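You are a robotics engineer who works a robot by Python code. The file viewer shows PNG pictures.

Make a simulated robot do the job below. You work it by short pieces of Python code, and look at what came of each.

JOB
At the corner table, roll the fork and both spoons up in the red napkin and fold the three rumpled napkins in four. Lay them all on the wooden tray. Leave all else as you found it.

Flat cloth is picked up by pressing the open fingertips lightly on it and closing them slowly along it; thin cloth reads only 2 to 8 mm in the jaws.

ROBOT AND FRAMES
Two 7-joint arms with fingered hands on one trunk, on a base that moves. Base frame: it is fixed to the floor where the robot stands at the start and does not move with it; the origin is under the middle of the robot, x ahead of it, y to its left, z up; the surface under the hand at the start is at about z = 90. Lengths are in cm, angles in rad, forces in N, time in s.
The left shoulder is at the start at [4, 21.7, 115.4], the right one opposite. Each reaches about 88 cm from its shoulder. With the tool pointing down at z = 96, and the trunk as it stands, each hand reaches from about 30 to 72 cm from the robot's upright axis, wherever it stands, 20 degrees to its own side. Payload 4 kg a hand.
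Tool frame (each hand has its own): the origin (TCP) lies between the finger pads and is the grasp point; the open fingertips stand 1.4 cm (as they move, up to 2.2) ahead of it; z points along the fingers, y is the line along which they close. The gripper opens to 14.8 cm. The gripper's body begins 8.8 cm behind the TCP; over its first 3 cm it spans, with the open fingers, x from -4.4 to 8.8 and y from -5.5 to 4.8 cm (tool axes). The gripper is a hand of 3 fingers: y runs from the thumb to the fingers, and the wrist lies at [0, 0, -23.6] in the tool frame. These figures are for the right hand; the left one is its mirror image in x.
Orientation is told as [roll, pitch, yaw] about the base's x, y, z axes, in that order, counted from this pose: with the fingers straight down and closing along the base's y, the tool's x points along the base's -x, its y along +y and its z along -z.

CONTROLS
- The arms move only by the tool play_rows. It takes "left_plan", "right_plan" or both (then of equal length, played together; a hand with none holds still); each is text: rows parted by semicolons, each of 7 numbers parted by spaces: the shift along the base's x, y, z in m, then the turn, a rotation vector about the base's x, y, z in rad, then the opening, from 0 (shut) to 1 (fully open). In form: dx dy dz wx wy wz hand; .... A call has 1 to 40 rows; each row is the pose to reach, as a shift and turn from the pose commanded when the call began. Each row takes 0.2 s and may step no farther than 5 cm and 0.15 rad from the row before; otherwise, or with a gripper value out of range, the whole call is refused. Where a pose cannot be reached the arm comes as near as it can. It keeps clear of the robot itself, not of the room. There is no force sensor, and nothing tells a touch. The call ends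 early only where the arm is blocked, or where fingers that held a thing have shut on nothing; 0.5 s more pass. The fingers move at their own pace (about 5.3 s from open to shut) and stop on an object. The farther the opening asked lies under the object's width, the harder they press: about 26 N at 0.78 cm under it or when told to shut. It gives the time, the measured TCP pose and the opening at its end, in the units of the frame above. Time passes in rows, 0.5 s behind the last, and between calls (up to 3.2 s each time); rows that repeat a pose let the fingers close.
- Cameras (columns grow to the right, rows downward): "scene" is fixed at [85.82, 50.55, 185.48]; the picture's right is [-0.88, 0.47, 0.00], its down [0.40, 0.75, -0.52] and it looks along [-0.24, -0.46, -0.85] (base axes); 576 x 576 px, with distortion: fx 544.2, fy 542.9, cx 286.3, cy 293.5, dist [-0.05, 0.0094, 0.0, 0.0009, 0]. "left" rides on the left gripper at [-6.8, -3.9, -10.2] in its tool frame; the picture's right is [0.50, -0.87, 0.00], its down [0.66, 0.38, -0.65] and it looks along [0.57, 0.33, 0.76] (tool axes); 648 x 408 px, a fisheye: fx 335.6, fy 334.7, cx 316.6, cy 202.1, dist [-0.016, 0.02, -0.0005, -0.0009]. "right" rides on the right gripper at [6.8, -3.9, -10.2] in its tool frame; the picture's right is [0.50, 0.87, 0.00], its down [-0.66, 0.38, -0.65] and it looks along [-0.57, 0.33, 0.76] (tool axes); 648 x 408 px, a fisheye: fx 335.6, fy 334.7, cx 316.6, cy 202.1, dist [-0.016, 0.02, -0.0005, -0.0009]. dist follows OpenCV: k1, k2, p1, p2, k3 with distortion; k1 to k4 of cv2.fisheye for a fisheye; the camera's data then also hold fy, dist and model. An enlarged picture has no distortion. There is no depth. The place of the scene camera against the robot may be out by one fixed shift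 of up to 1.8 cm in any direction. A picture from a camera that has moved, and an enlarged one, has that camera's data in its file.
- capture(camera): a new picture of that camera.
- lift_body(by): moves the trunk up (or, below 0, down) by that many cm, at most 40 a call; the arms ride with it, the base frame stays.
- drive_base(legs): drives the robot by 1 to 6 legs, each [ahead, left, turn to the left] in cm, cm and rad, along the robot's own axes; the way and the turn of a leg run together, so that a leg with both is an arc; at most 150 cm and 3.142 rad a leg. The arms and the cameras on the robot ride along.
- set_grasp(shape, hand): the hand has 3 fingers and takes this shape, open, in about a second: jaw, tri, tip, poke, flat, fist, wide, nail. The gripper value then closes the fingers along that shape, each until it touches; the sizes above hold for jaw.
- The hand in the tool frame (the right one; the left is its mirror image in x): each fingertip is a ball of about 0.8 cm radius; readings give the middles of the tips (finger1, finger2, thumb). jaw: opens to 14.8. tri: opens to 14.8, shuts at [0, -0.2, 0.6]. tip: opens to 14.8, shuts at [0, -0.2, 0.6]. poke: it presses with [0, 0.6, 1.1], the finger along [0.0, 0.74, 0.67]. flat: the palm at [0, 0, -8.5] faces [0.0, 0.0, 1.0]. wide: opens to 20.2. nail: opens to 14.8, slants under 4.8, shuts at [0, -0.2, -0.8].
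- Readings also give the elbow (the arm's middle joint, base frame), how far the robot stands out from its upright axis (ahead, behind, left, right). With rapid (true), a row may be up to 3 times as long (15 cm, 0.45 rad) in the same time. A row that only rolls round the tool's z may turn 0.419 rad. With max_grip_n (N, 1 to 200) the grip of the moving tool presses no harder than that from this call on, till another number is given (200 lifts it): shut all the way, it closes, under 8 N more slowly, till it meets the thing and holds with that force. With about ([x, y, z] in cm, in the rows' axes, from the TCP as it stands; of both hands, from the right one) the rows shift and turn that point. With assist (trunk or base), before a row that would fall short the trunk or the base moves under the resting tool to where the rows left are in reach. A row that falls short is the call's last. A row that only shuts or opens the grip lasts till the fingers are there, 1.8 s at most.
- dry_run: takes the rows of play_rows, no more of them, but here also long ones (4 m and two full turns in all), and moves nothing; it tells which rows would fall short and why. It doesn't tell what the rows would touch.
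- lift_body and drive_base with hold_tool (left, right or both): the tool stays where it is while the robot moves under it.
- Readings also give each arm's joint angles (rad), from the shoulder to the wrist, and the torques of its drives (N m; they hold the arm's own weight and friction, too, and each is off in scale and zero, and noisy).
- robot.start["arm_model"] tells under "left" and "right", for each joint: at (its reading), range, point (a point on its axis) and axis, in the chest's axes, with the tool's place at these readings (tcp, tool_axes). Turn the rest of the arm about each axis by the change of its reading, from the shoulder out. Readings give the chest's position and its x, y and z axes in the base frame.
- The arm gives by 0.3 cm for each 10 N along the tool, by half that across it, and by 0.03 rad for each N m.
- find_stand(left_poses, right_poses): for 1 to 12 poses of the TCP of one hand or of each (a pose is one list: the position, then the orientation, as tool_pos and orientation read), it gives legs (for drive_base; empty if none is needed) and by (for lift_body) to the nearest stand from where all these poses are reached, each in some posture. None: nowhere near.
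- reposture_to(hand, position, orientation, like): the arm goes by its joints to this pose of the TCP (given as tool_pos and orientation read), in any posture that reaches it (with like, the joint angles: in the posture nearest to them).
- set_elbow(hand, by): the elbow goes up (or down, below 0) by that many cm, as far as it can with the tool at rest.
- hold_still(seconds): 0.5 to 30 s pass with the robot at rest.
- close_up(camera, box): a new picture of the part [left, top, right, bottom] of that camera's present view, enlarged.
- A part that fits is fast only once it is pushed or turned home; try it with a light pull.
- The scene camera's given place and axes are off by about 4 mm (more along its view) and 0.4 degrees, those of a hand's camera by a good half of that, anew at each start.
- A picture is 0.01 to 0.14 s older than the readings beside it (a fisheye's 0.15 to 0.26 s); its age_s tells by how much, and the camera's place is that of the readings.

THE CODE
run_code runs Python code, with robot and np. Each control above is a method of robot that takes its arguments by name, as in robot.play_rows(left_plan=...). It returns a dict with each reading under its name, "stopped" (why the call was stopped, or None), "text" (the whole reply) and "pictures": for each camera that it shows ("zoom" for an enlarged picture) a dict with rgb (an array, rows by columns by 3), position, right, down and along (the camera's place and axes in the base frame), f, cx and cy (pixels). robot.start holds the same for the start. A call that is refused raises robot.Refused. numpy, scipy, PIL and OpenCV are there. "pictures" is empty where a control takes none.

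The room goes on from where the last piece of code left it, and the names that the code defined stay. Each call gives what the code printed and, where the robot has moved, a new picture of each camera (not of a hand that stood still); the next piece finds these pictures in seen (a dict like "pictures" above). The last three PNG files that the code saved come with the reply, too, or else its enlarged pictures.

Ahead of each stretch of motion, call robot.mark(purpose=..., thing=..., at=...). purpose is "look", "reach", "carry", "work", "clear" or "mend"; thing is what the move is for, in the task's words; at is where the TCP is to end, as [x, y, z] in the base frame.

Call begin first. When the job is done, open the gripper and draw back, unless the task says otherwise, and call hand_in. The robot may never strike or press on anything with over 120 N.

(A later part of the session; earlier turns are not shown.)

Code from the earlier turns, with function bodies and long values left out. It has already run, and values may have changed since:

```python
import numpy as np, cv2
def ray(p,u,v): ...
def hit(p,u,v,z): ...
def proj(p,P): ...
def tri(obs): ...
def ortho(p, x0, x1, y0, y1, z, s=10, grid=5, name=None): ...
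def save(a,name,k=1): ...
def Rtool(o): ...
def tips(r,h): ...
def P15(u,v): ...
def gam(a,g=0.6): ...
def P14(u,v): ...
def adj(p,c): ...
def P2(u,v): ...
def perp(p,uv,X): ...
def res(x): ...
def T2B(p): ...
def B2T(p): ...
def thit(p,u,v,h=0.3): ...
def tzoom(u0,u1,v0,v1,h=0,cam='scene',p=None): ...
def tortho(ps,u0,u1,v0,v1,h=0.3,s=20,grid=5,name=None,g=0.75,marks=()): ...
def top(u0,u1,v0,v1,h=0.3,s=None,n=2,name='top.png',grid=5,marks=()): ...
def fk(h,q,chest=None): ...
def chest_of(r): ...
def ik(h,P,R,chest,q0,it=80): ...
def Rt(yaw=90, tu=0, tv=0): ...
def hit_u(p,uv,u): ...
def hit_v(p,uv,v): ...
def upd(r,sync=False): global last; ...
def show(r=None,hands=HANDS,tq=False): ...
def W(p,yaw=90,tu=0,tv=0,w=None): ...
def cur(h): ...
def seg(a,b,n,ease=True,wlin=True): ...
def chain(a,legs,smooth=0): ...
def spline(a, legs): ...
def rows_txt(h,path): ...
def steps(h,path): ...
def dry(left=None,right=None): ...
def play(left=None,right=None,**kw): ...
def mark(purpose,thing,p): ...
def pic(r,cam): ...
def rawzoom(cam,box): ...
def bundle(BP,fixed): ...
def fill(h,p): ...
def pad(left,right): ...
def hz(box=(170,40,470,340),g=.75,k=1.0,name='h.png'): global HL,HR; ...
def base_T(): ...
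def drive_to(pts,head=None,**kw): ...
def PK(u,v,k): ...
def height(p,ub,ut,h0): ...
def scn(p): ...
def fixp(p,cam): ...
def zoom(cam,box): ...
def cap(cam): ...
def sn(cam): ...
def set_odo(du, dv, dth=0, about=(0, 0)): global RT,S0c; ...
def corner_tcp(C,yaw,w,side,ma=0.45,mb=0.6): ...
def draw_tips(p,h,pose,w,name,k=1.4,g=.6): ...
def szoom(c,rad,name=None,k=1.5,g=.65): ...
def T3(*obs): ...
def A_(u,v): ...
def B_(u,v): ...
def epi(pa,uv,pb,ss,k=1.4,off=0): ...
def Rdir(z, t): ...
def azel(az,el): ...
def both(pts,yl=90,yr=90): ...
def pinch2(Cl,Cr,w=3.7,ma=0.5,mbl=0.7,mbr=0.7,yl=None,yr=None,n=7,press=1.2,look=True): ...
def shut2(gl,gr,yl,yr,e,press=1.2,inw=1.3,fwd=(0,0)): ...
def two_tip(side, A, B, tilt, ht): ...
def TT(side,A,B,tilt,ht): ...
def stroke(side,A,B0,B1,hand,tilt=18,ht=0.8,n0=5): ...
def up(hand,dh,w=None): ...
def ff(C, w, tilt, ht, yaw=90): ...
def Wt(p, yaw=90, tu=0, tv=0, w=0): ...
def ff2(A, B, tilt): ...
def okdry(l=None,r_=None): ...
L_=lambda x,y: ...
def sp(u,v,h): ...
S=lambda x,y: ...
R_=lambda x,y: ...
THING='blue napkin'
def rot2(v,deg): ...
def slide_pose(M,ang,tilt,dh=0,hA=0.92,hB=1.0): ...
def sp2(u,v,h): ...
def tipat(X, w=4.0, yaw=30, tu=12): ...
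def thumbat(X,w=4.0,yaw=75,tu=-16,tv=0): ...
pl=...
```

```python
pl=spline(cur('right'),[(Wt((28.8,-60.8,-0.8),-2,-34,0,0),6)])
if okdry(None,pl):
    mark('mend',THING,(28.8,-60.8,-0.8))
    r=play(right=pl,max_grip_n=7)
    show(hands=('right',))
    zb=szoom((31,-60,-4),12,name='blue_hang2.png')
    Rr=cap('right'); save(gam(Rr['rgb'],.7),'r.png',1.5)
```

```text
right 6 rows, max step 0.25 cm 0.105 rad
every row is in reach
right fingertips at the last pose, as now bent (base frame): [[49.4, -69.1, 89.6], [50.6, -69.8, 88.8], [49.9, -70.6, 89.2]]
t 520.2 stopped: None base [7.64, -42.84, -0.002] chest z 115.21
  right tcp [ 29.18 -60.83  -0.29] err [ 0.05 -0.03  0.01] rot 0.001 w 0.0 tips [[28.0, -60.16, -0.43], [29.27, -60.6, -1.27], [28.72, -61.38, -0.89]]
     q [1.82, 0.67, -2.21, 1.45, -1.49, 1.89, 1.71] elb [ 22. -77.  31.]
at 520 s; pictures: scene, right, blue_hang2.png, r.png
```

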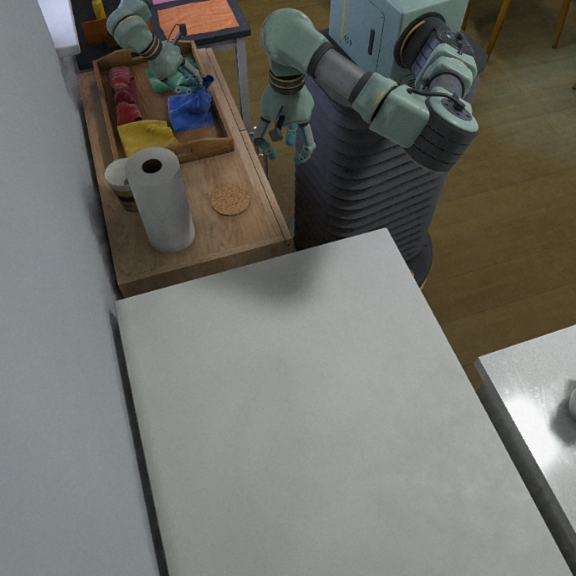

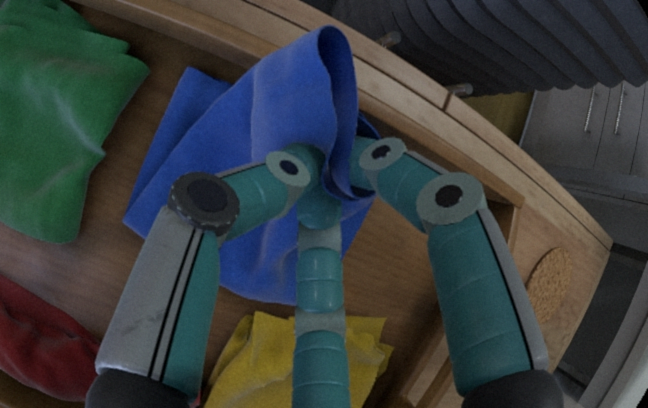

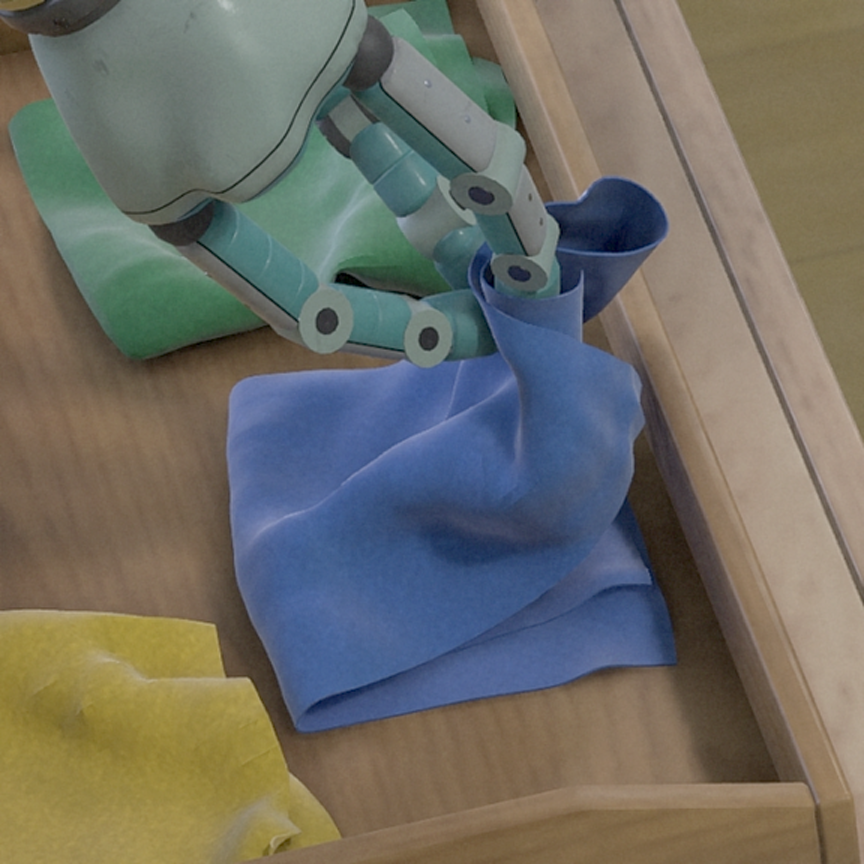

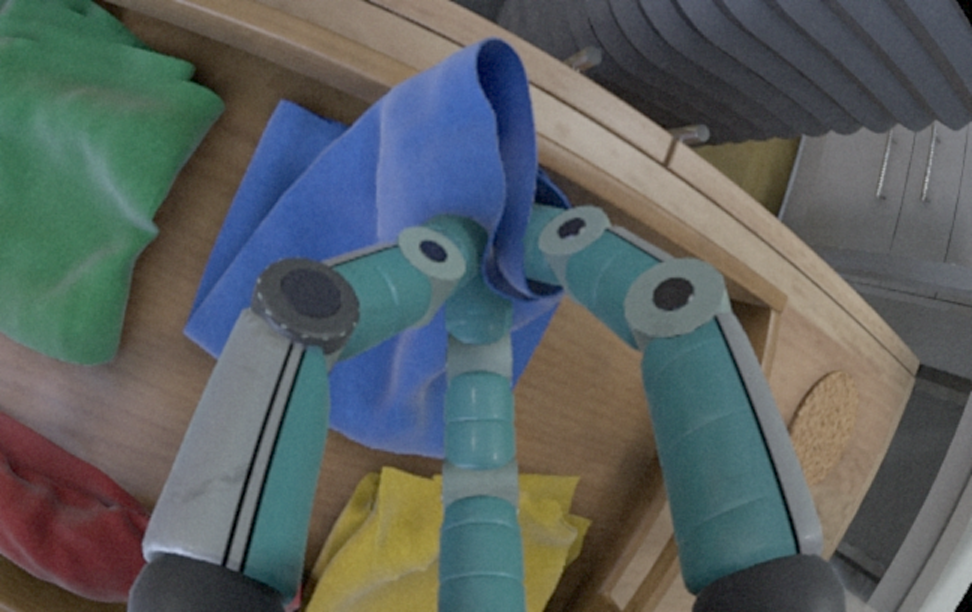

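```python
pl=spline(cur('right'),[(Wt((29.6,-56.4,-1.6),8,-31,0,0),4),(Wt((29.6,-56.4,-5.3),10,-29,0,0),4),(Wt((29.0,-60.2,-5.9),16,-28,0,0),4),(Wt((28.3,-63.6,-5.9),24,-27,0,0),4)])
if okdry(None,pl):
    mark('mend',THING,(28.3,-63.6,-5.9))
    r=play(right=pl,max_grip_n=7)
    show(hands=('right',))
    zb=szoom((31,-61,-6),12,name='blue_hang2.png')
    Rr=cap('right'); save(gam(Rr['rgb'],.7),'r.png',1.5)
```

```text
right 16 rows, max step 1.64 cm 0.046 rad
every row is in reach
right fingertips at the last pose, as now bent (base frame): [[48.2, -72.2, 84.5], [49.6, -72.2, 83.8], [49.3, -73.2, 83.9]]
t 523.9 stopped: None base [7.64, -42.84, -0.002] chest z 115.21
  right tcp [ 28.61 -63.65  -5.36] err [ 0.03 -0.05  0.01] rot 0.003 w 0.0 tips [[27.26, -63.44, -5.55], [28.66, -63.17, -6.25], [28.43, -64.16, -6.13]]
     q [1.75, 0.78, -2.18, 1.57, -1.58, 1.69, 1.4] elb [ 21. -81.  28.]
at 524 s; pictures: scene, right, blue_hang2.png, r.png
```

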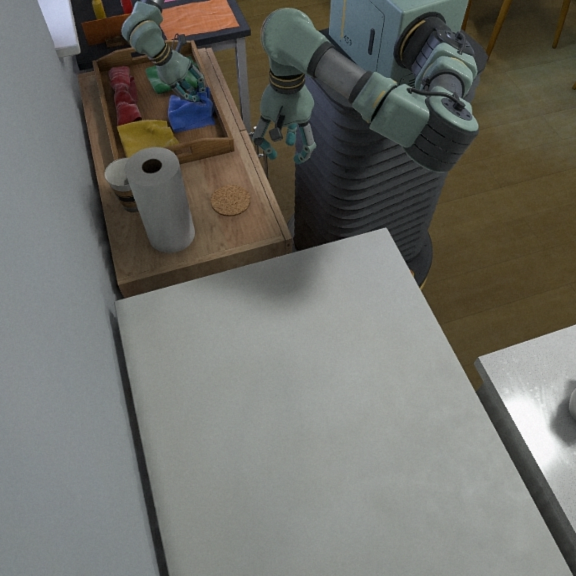

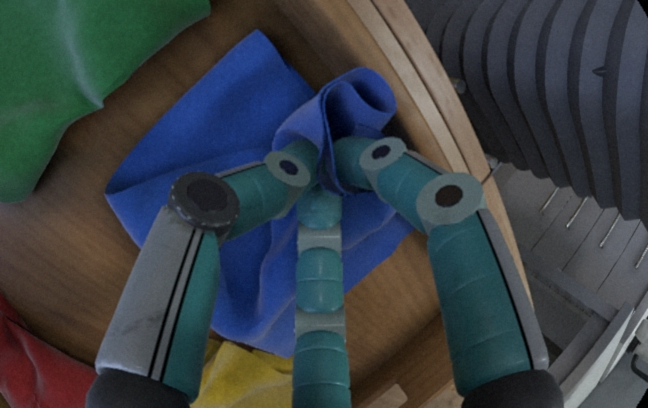

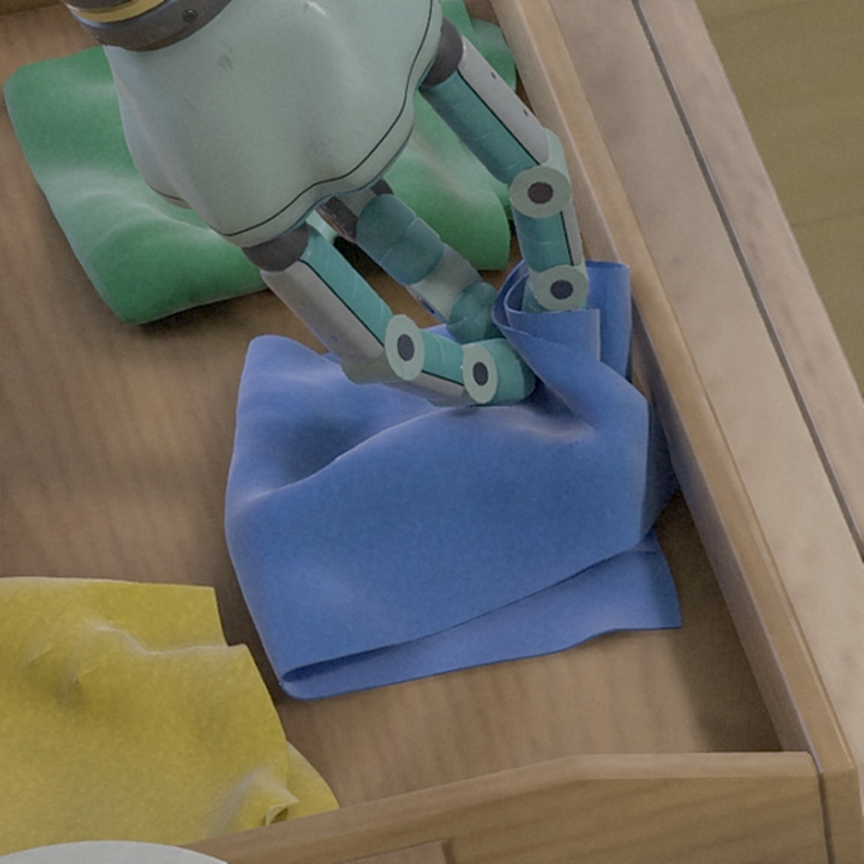

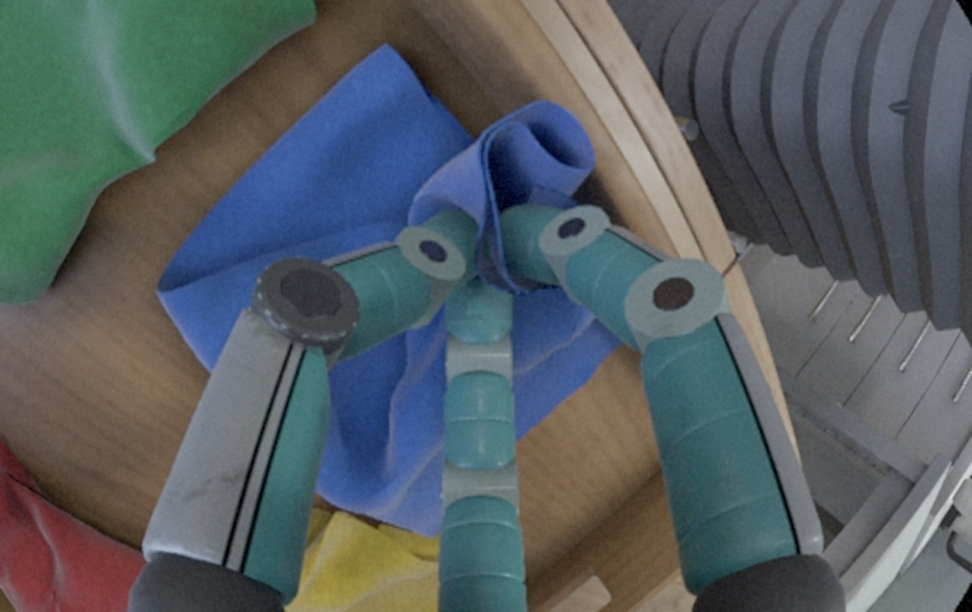

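```python
pl=spline(cur('right'),[(Wt((27.8,-62.8,-3.5),30,-32,0,0),5)])
if okdry(None,pl):
    mark('mend',THING,(27.8,-62.8,-3.5))
    r=play(right=pl,max_grip_n=7)
    show(hands=('right',))
    zb=szoom((31,-61,-6),12,name='blue_hang2.png')
    Rr=cap('right'); save(gam(Rr['rgb'],.7),'r.png',1.5)
```

```text
right 5 rows, max step 0.51 cm 0.027 rad
every row is in reach
right fingertips at the last pose, as now bent (base frame): [[47.9, -71.5, 87.0], [49.2, -71.3, 86.2], [48.9, -72.3, 86.3]]
t 525.2 stopped: None base [7.64, -42.84, -0.002] chest z 115.21
  right tcp [ 28.2  -62.86  -3.02] err [ 0.08 -0.06 -0.03] rot 0.006 w 0.0 tips [[26.83, -62.76, -3.09], [28.13, -62.34, -3.89], [28.0, -63.35, -3.8]]
     q [1.78, 0.74, -2.19, 1.52, -1.54, 1.81, 1.22] elb [ 21. -80.  29.]
at 525 s; pictures: scene, right, blue_hang2.png, r.png
```

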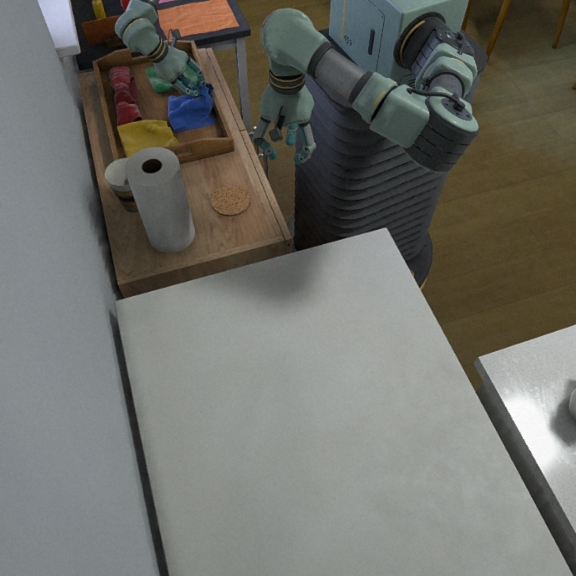

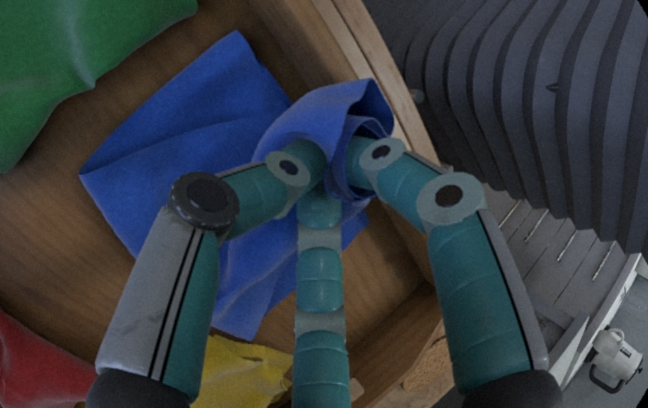

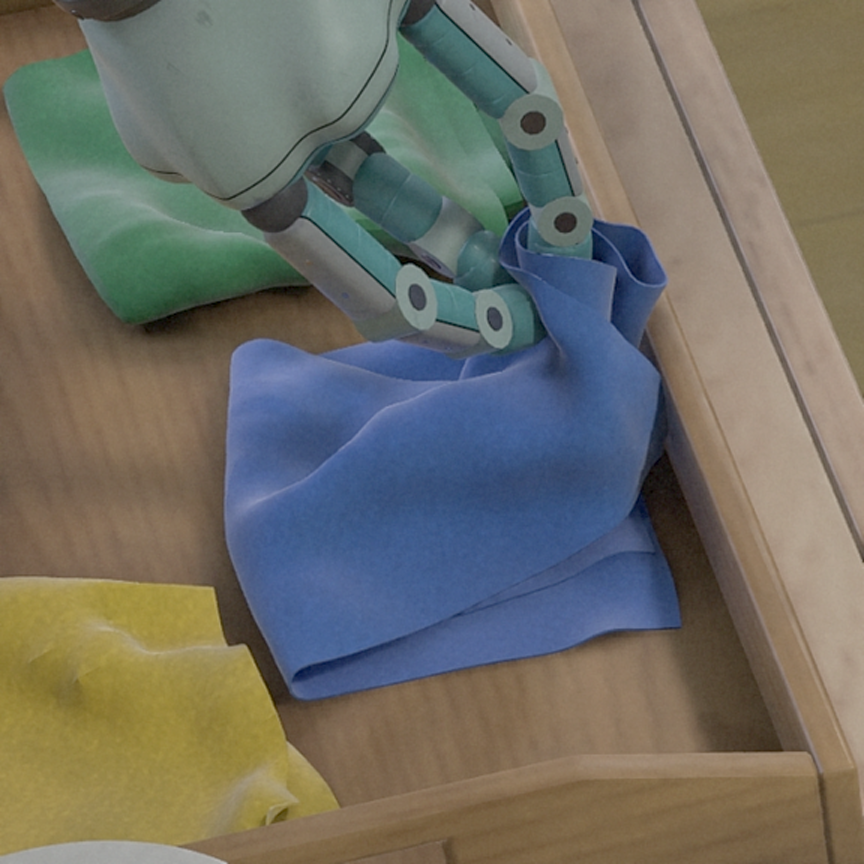

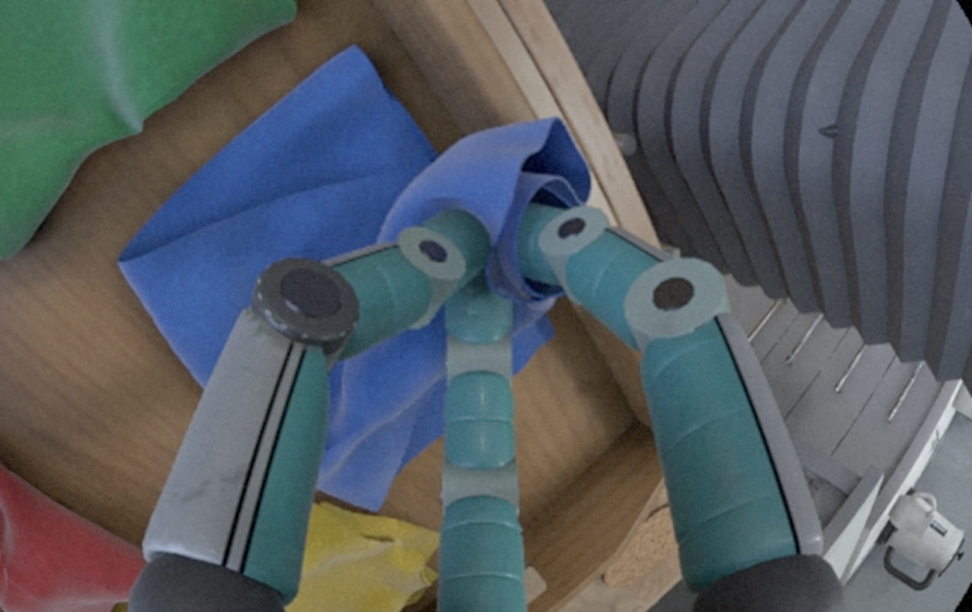

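```python
pl=spline(cur('right'),[(Wt((28.4,-63.0,-5.7),20,-26,0,0),3),(Wt((28.6,-65.2,-6.2),14,-20,0,0),4)])
if okdry(None,pl):
    mark('mend',THING,(28.6,-65.2,-6.2))
    r=play(right=pl,max_grip_n=7)
    show(hands=('right',))
    zb=szoom((30,-61,-6),10,name='blue_hang2.png')
    Rr=cap('right'); save(gam(Rr['rgb'],.7),'r.png',1.5)
```

```text
right 7 rows, max step 0.98 cm 0.068 rad
every row is in reach
right fingertips at the last pose, as now bent (base frame): [[48.3, -73.7, 84.1], [49.8, -74.0, 83.5], [49.3, -74.8, 83.7]]
t 527.3 stopped: None base [7.64, -42.84, -0.002] chest z 115.22
  right tcp [ 28.86 -65.27  -5.58] err [ 0.05 -0.07  0.06] rot 0.006 w 0.0 tips [[27.6, -64.87, -5.95], [29.09, -64.87, -6.48], [28.7, -65.8, -6.33]]
     q [1.79, 0.86, -2.2, 1.69, -1.65, 1.58, 1.67] elb [ 19. -83.  29.]
at 527 s; pictures: scene, right, blue_hang2.png, r.png
```

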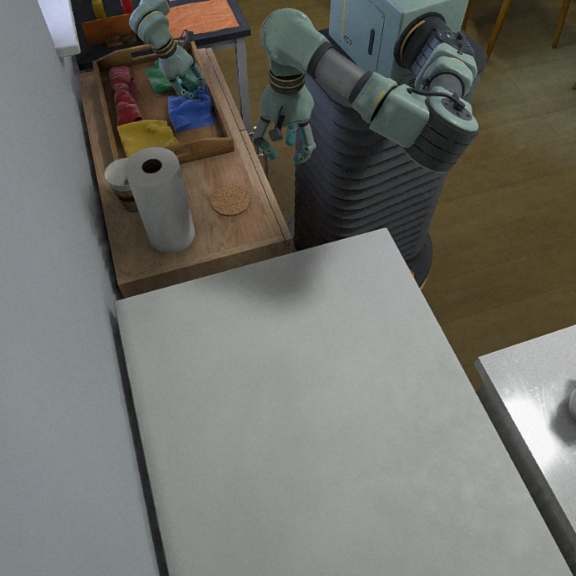

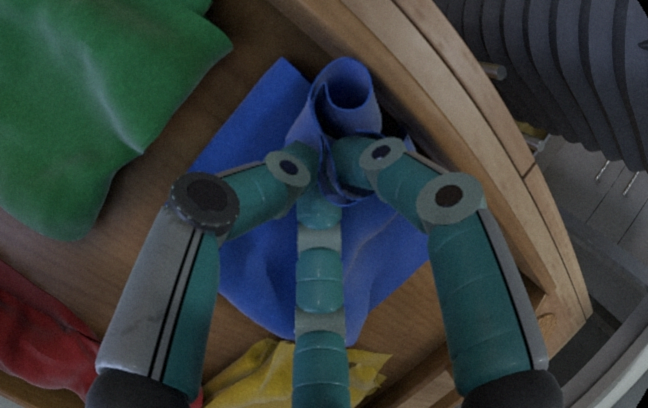

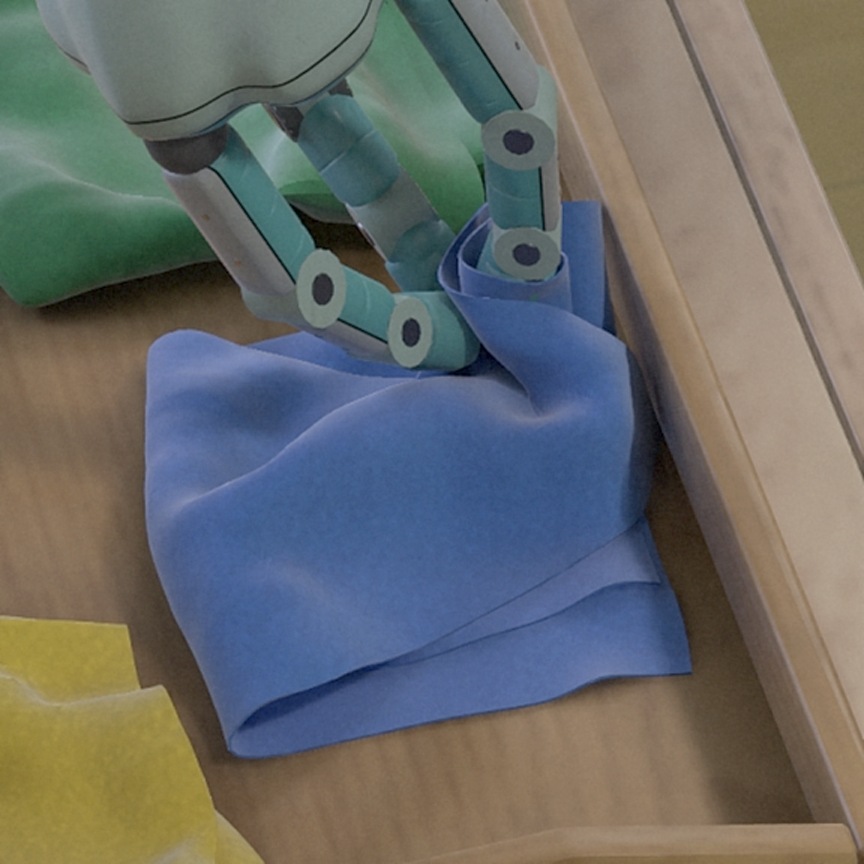

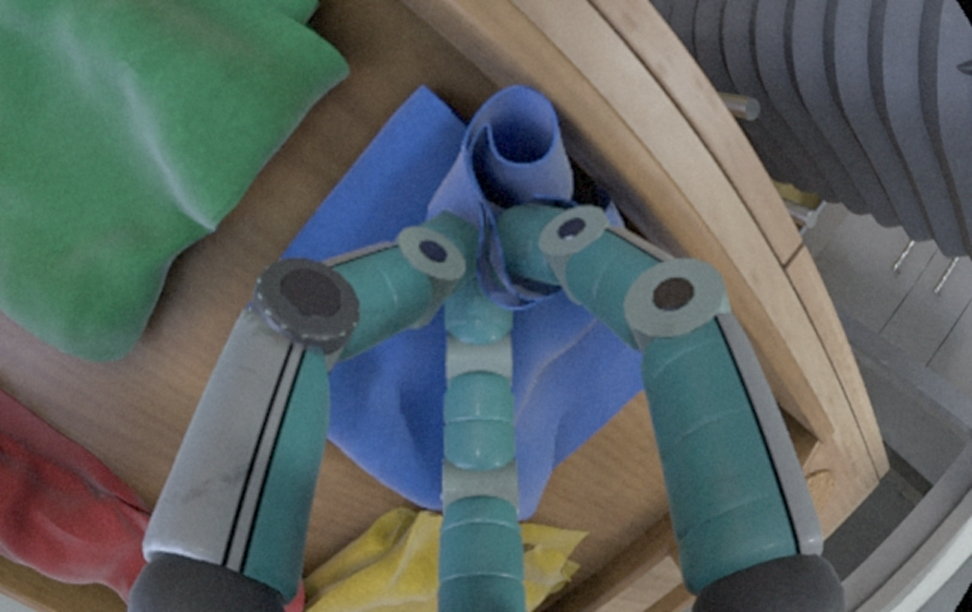

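```python
print([ (j['range']) for j in robot.start['arm_model']['right']['joints']] if 'joints' in robot.start['arm_model']['right'] else robot.start['arm_model']['right'])
pl=spline(cur('right'),[(Wt((31.5,-63,0),30,-6,0,0),4),(Wt((33,-62,10),42,4,0,0),4),(Wt((31,-61.5,20),55,6,0,0),4),(Wt((28,-61.2,23.5),110,4,0,0),8),(Wt((24.5,-61,23.5),170,2,0,0),8),(Wt((22,-60.8,22.5),218,0,0,0),7)])
print(okdry(None,pl))
```

```text
{'at': [1.77291, 0.35465, -1.44234, 1.78163, -2.07886, 2.13192, 2.29389], 'range': [[-1.15192, 2.96706], [-0.40143, 2.56563], [-2.56563, 2.56563], [0.03491, 2.51327], [-2.86234, 2.86234], [-2.86234, 2.86234], [-3.00197, 3.00197]], 'point': [[3.5, -14.78, 0.08], [3.5, -21.8, 0.07], [13.56, -25.6, 2.17], [37.96, -31.69, 7.67], [41.85, -23.4, 9.71], [43.96, -4.85, 12.59], [44.0, -4.84, 7.09]], 'axis': [[0.0, -1.0, -0.0012], [0.2049, 0.0012, -0.9788], [0.9179, -0.3475, 0.1918], [-0.2468, -0.1213, 0.9614], [0.1119, 0.9819, 0.1526], [-0.5683, 0.6521, -0.5018], [0.0064, 0.0032, -1.0]], 'slides': [False, False, False, False, False, False, False], 'tcp': [44.11, -4.78, -10.97], 'tool_axes': [[-1.0, 0.0023, -0.0064], [0.0023, 1.0, 0.0032], [0.0064, 0.0032, -1.0]]}
right 35 rows, max step 3.08 cm 0.131 rad
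right hand would fall short: row 32, 33, 34, 35 (row 32: joint 6, 7 at its end (1 is at the shoulder); short by 0.3 cm and 1.501 rad; another posture of the arm reaches the last pose; with assist the robot looks for a place from which the rows are in reach)
right fingertips at the last pose, as now bent (base frame): [[44.5, -68.9, 112.4], [43.0, -69.3, 112.4], [43.2, -68.3, 112.4]]
False
at 527 s; pictures: scene
```

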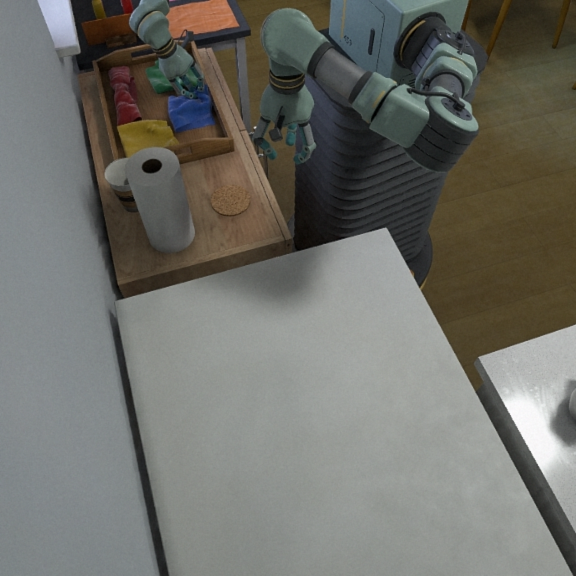

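```python
pl=spline(cur('right'),[(Wt((31.5,-63,0),30,-6,0,0),4),(Wt((33,-62,10),42,4,0,0),5),(Wt((31,-61.5,20),55,6,0,0),5),(Wt((28,-61.2,23.5),110,4,0,0),8)])
if okdry(None,pl):
    mark('mend',THING,(28,-61.2,23.5))
    r=play(right=pl,max_grip_n=7)
    pl=spline(cur('right'),[(Wt((25,-61,23.5),170,2,0,0),8),(Wt((22.5,-60.8,22.5),218,0,0,0),8)])
    if okdry(None,pl):
        mark('mend',THING,(22.5,-60.8,22.5))
        r=play(right=pl,max_grip_n=7)
    show(hands=('right',))
    zb=szoom((24,-61,3),17,name='blue_hang2.png')
    Rr=cap('right'); save(gam(Rr['rgb'],.7),'r.png',1.5)
```

```text
right 22 rows, max step 2.43 cm 0.120 rad
every row is in reach
right fingertips at the last pose, as now bent (base frame): [[48.9, -71.2, 113.4], [49.0, -69.6, 113.4], [49.9, -70.1, 113.4]]
right 16 rows, max step 0.40 cm 0.131 rad
every row is in reach
right fingertips at the last pose, as now bent (base frame): [[45.0, -69.0, 112.4], [43.6, -69.5, 112.4], [43.7, -68.4, 112.4]]
t 536.3 stopped: None base [7.64, -42.84, -0.002] chest z 115.23
  right tcp [ 22.57 -60.87  23.09] err [ 0.07 -0.07 -0.01] rot 0.001 w 0.0 tips [[23.69, -60.8, 22.31], [22.26, -61.49, 22.29], [22.25, -60.42, 22.33]]
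     q [2.54, 0.89, -2.08, 2.06, -1.56, 1.92, -1.68] elb [  9. -86.  45.]
at 537 s; pictures: scene, right, blue_hang2.png, r.png
```

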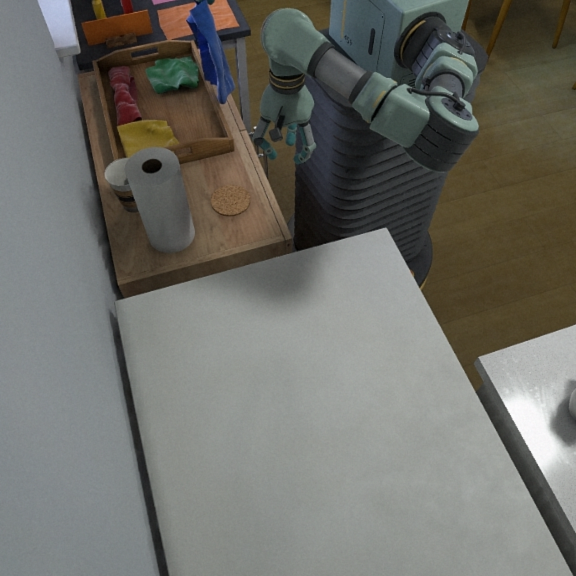

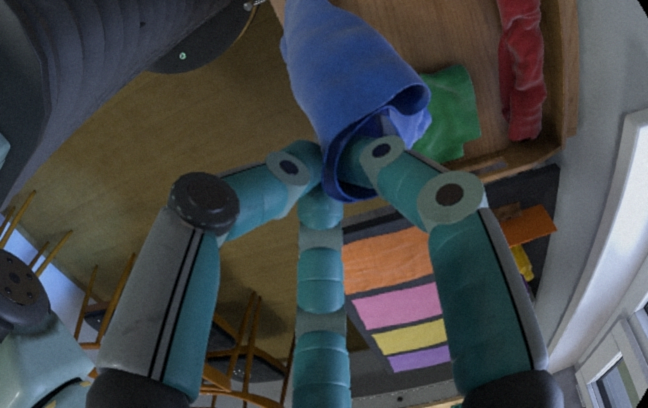

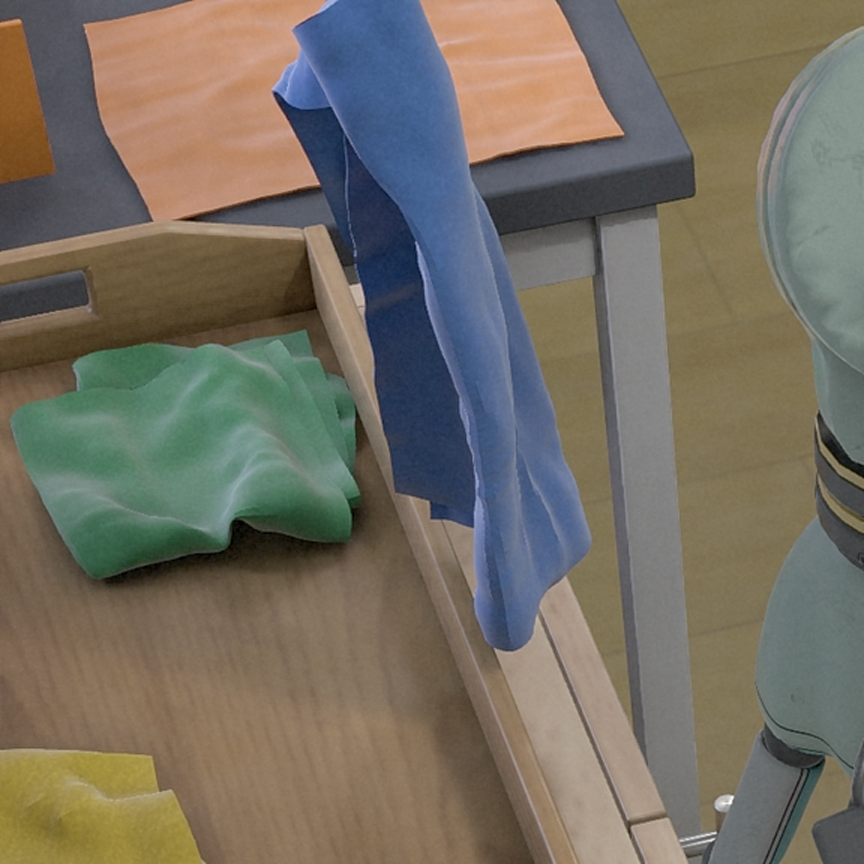

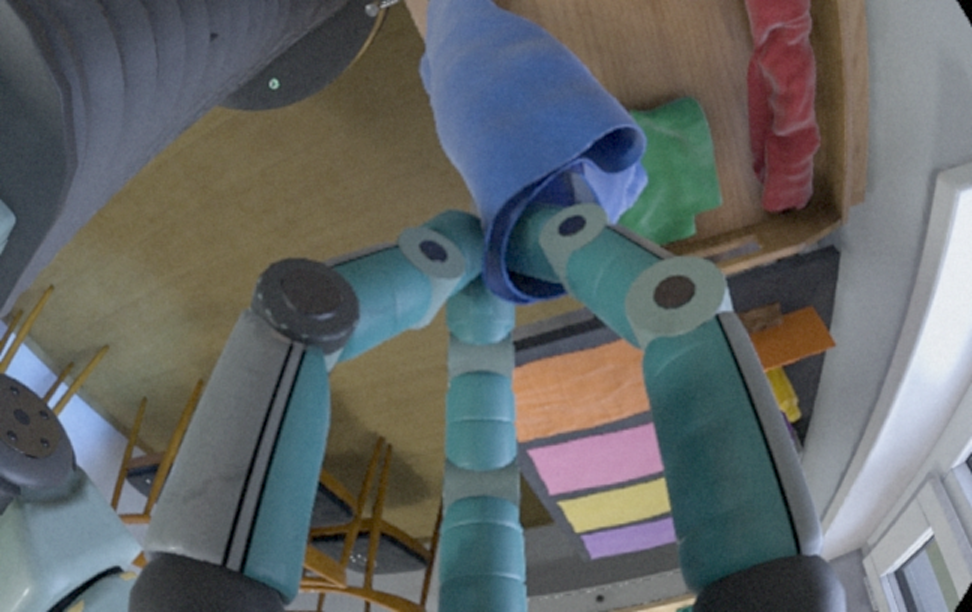

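```python
for hh_ in (-5,-4,-3):
    print(hh_,[np.round(thit(zb,*PK(x,y,1.5),hh_),1).tolist() for x,y in [(395,492),(432,517),(475,527),(590,550),(545,592),(505,650),(478,612)]])
zs=szoom((21,-60,-2),8,name='sz.png',g=.55)
L=cap('left'); pp=proj(L,T2B((21,-60,0)))[0]; print(pp)
zl=zoom('left',[pp[0]-60,pp[1]-50,pp[0]+60,pp[1]+70]); save(gam(zl['rgb'],.55),'lz.png',1.3)
```

```text
-5 [[24.8, -68.9, -5.0], [23.6, -66.7, -5.0], [22.0, -65.5, -5.0], [17.7, -62.4, -5.0], [20.3, -60.3, -5.0], [22.8, -57.3, -5.0], [23.3, -60.0, -5.0]]
-4 [[25.0, -67.5, -4.0], [23.9, -65.4, -4.0], [22.3, -64.1, -4.0], [18.0, -61.1, -4.0], [20.5, -59.1, -4.0], [23.1, -56.1, -4.0], [23.5, -58.7, -4.0]]
-3 [[25.2, -66.2, -3.0], [24.1, -64.1, -3.0], [22.5, -62.8, -3.0], [18.2, -59.8, -3.0], [20.8, -57.8, -3.0], [23.3, -54.8, -3.0], [23.7, -57.5, -3.0]]
[459.79185081 303.42969381]
at 537 s; pictures: sz.png, lz.png
```

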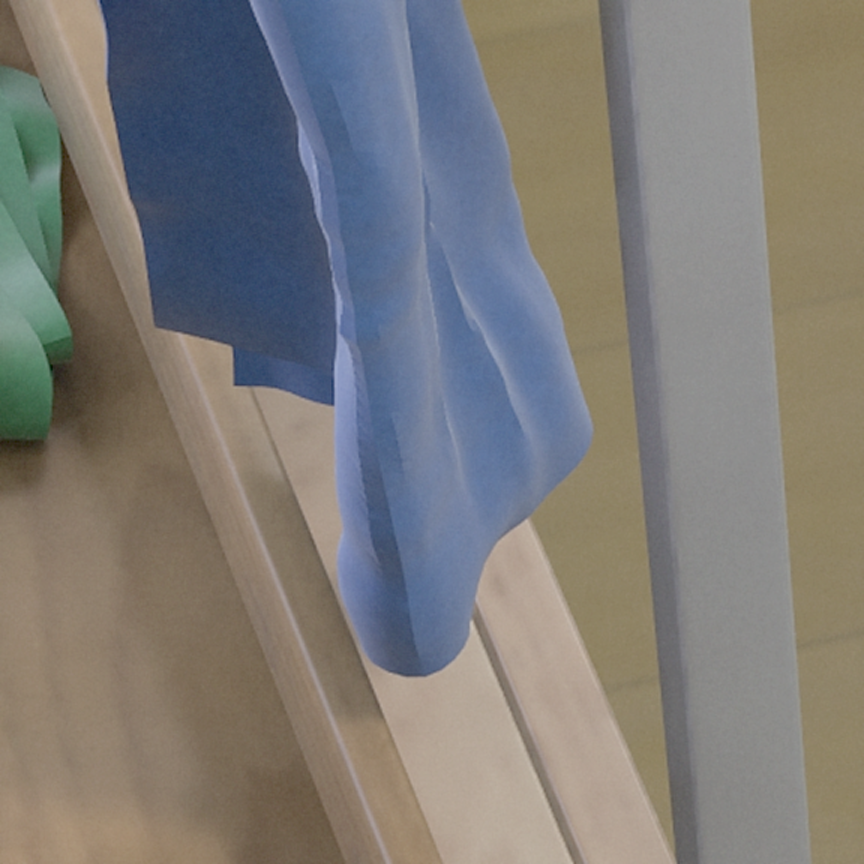

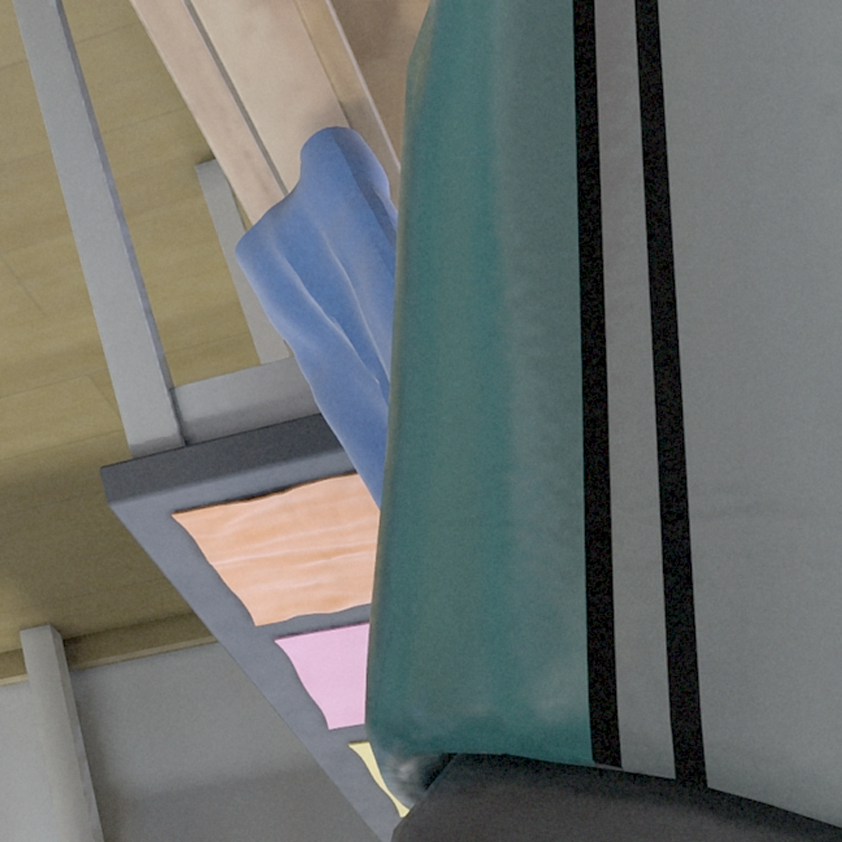

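```python
pl=spline(cur('right'),[(Wt((19.4,-60.6,20.3),214,0,0,0),3),(Wt((19.6,-60.6,17.4),212,0,0,0),3),(Wt((24.5,-60.6,15.8),212,3,0,0),4),(Wt((30.5,-60.6,14.2),212,6,0,0),4),(Wt((34.0,-60.6,13.0),212,8,0,0),3)])
if okdry(None,pl):
    mark('carry',THING,(34,-60.6,13))
    r=play(right=pl,max_grip_n=7)
    show(hands=('right',))
    zb=szoom((29,-61,1),17,name='blue_hang2.png')
    Rr=cap('right'); save(gam(Rr['rgb'],.7),'r.png',1.5)
```

```text
right 17 rows, max step 1.65 cm 0.023 rad
every row is in reach
right fingertips at the last pose, as now bent (base frame): [[56.4, -70.8, 103.1], [54.9, -71.1, 102.9], [55.1, -70.0, 102.9]]
t 541.1 stopped: None base [7.64, -42.84, -0.002] chest z 115.25
  right tcp [ 33.96 -60.71  13.57] err [ 0.04 -0.11 -0.02] rot 0.003 w 0.0 tips [[35.18, -60.76, 12.95], [33.7, -61.29, 12.73], [33.8, -60.23, 12.78]]
     q [2.27, 0.85, -2.16, 1.93, -1.76, 1.59, -1.5] elb [ 15. -84.  41.]
at 541 s; pictures: scene, right, blue_hang2.png, r.png
```

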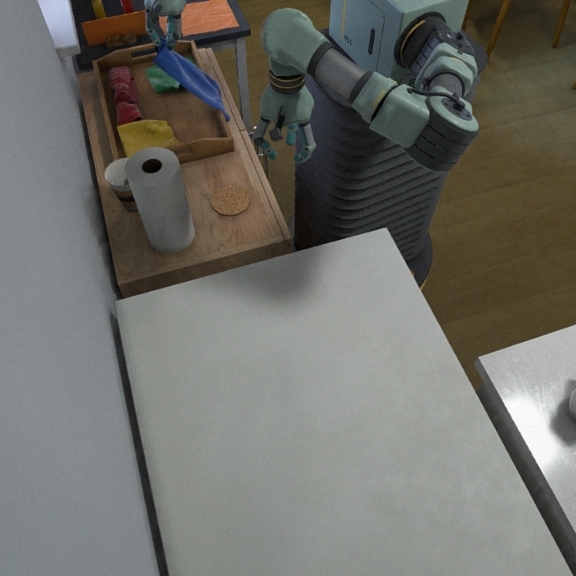

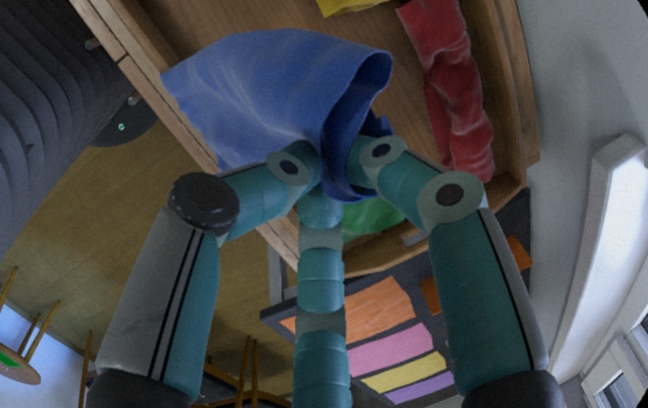

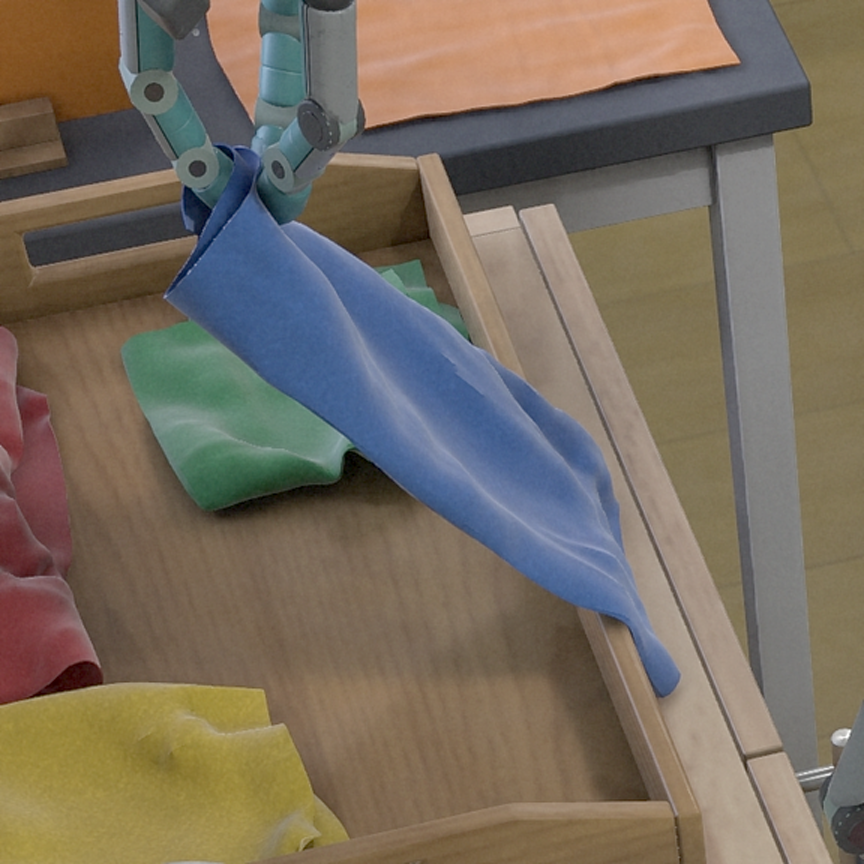

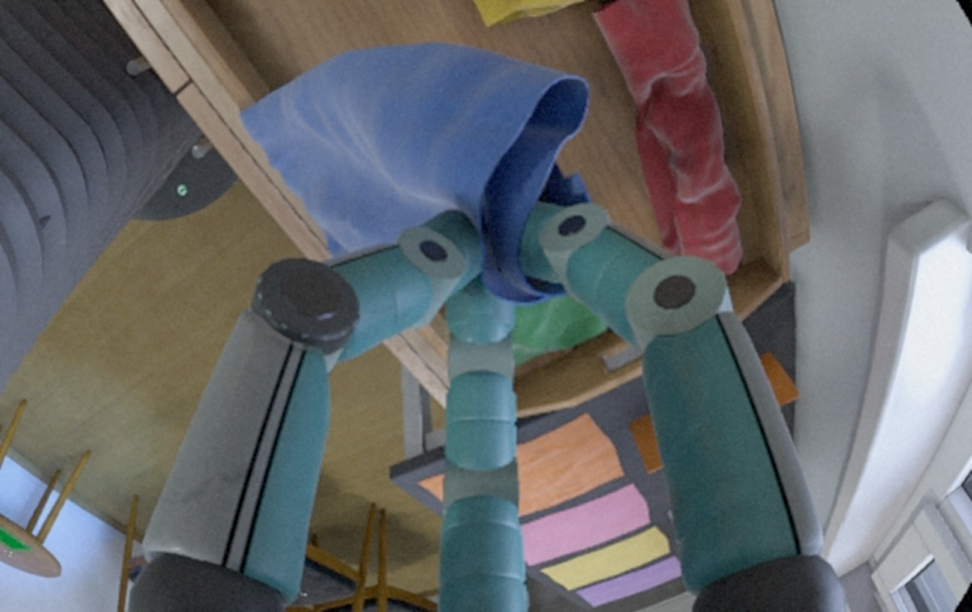

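```python
pl=spline(cur('right'),[(Wt((36.2,-60.6,9.5),212,9,0,0),4),(Wt((38.0,-60.6,6.4),212,10,0,0),4),(Wt((40.2,-60.6,4.6),212,10,0,0),4)])
if okdry(None,pl):
    mark('carry',THING,(40.2,-60.6,4.6))
    r=play(right=pl,max_grip_n=7)
    show(hands=('right',))
    zb=szoom((32,-61,-3),15,name='blue_hang2.png')
    Rr=cap('right'); save(gam(Rr['rgb'],.7),'r.png',1.5)
```

```text
right 12 rows, max step 1.09 cm 0.004 rad
every row is in reach
right fingertips at the last pose, as now bent (base frame): [[62.5, -71.7, 94.7], [61.1, -72.0, 94.5], [61.3, -71.0, 94.5]]
t 544.3 stopped: None base [7.64, -42.84, -0.002] chest z 115.25
  right tcp [ 40.13 -60.73   5.19] err [ 0.03 -0.13 -0.  ] rot 0.001 w 0.0 tips [[41.37, -60.78, 4.62], [39.9, -61.32, 4.34], [40.0, -60.25, 4.4]]
     q [2.04, 0.79, -2.16, 1.77, -1.85, 1.4, -1.48] elb [ 18. -82.  36.]
at 544 s; pictures: scene, right, blue_hang2.png, r.png
```

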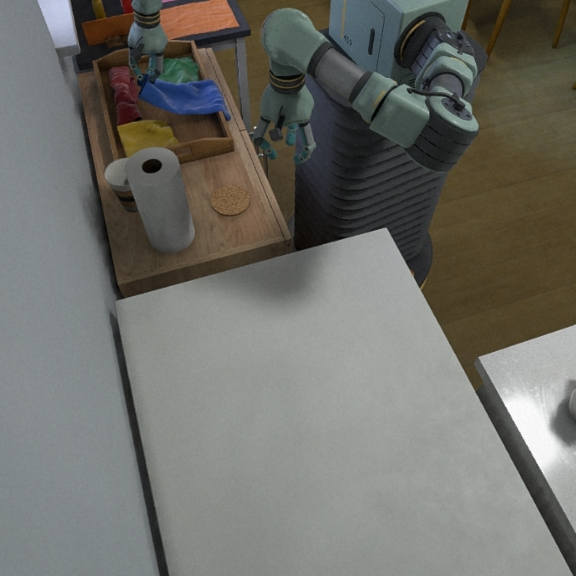

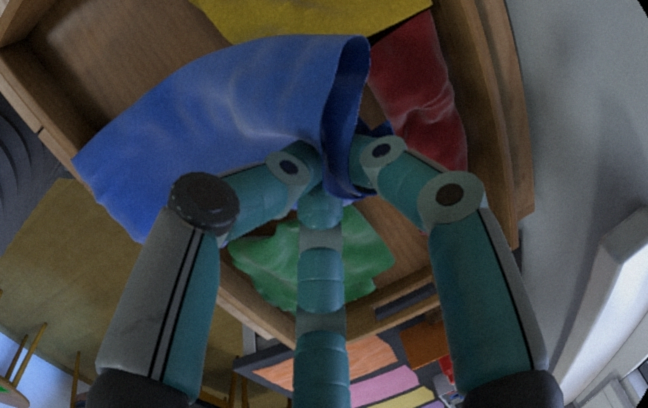

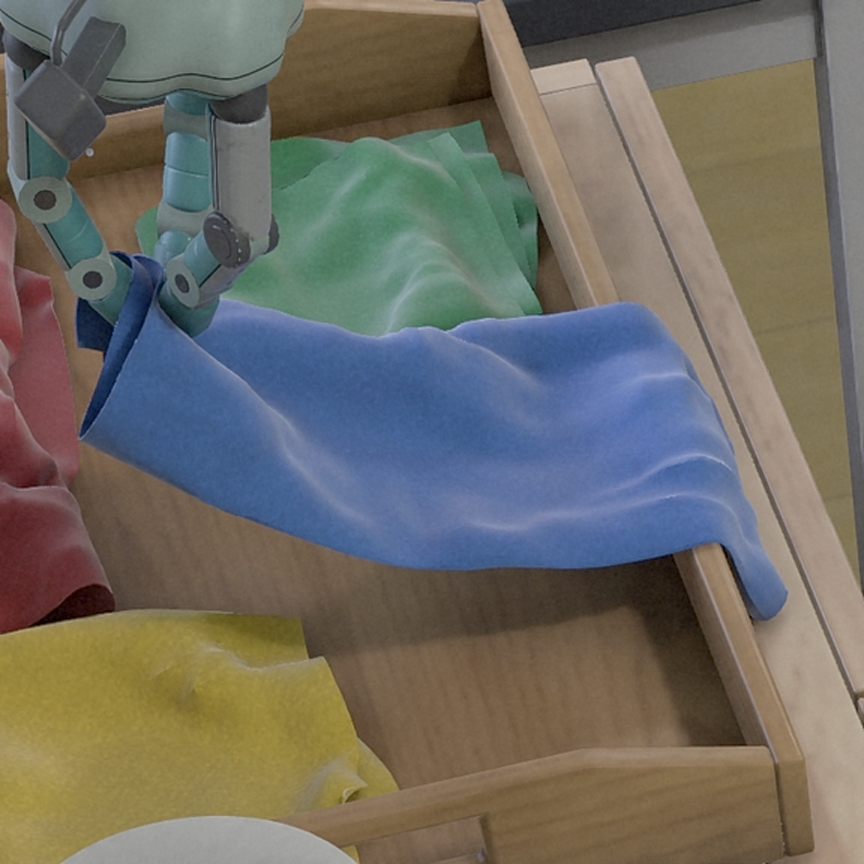

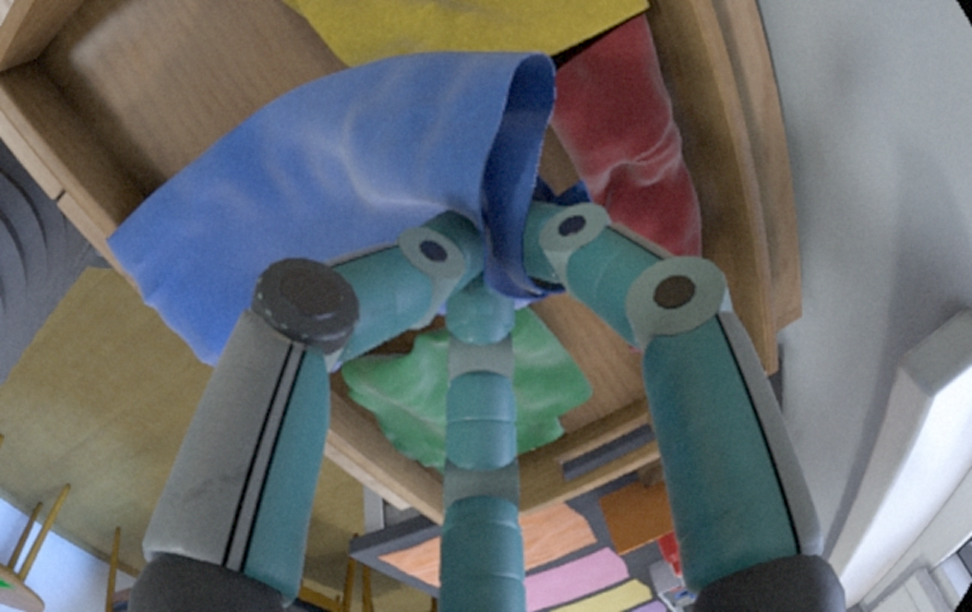

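```python
print([np.round(thit(zb,*PK(x,y,1.5),-5.7),1).tolist() for x,y in [(720,545),(630,302),(590,305),(770,617)]])
zs=szoom((27,-67,-5),7,name='sz.png',g=.55)
zr=zoom('right',[30,110,290,330]); save(gam(zr['rgb'],.55),'rz.png',1.4)
```

```text
[[23.1, -55.4, -5.7], [22.8, -69.7, -5.7], [24.3, -70.0, -5.7], [22.4, -51.1, -5.7]]
at 544 s; pictures: sz.png, rz.png
```

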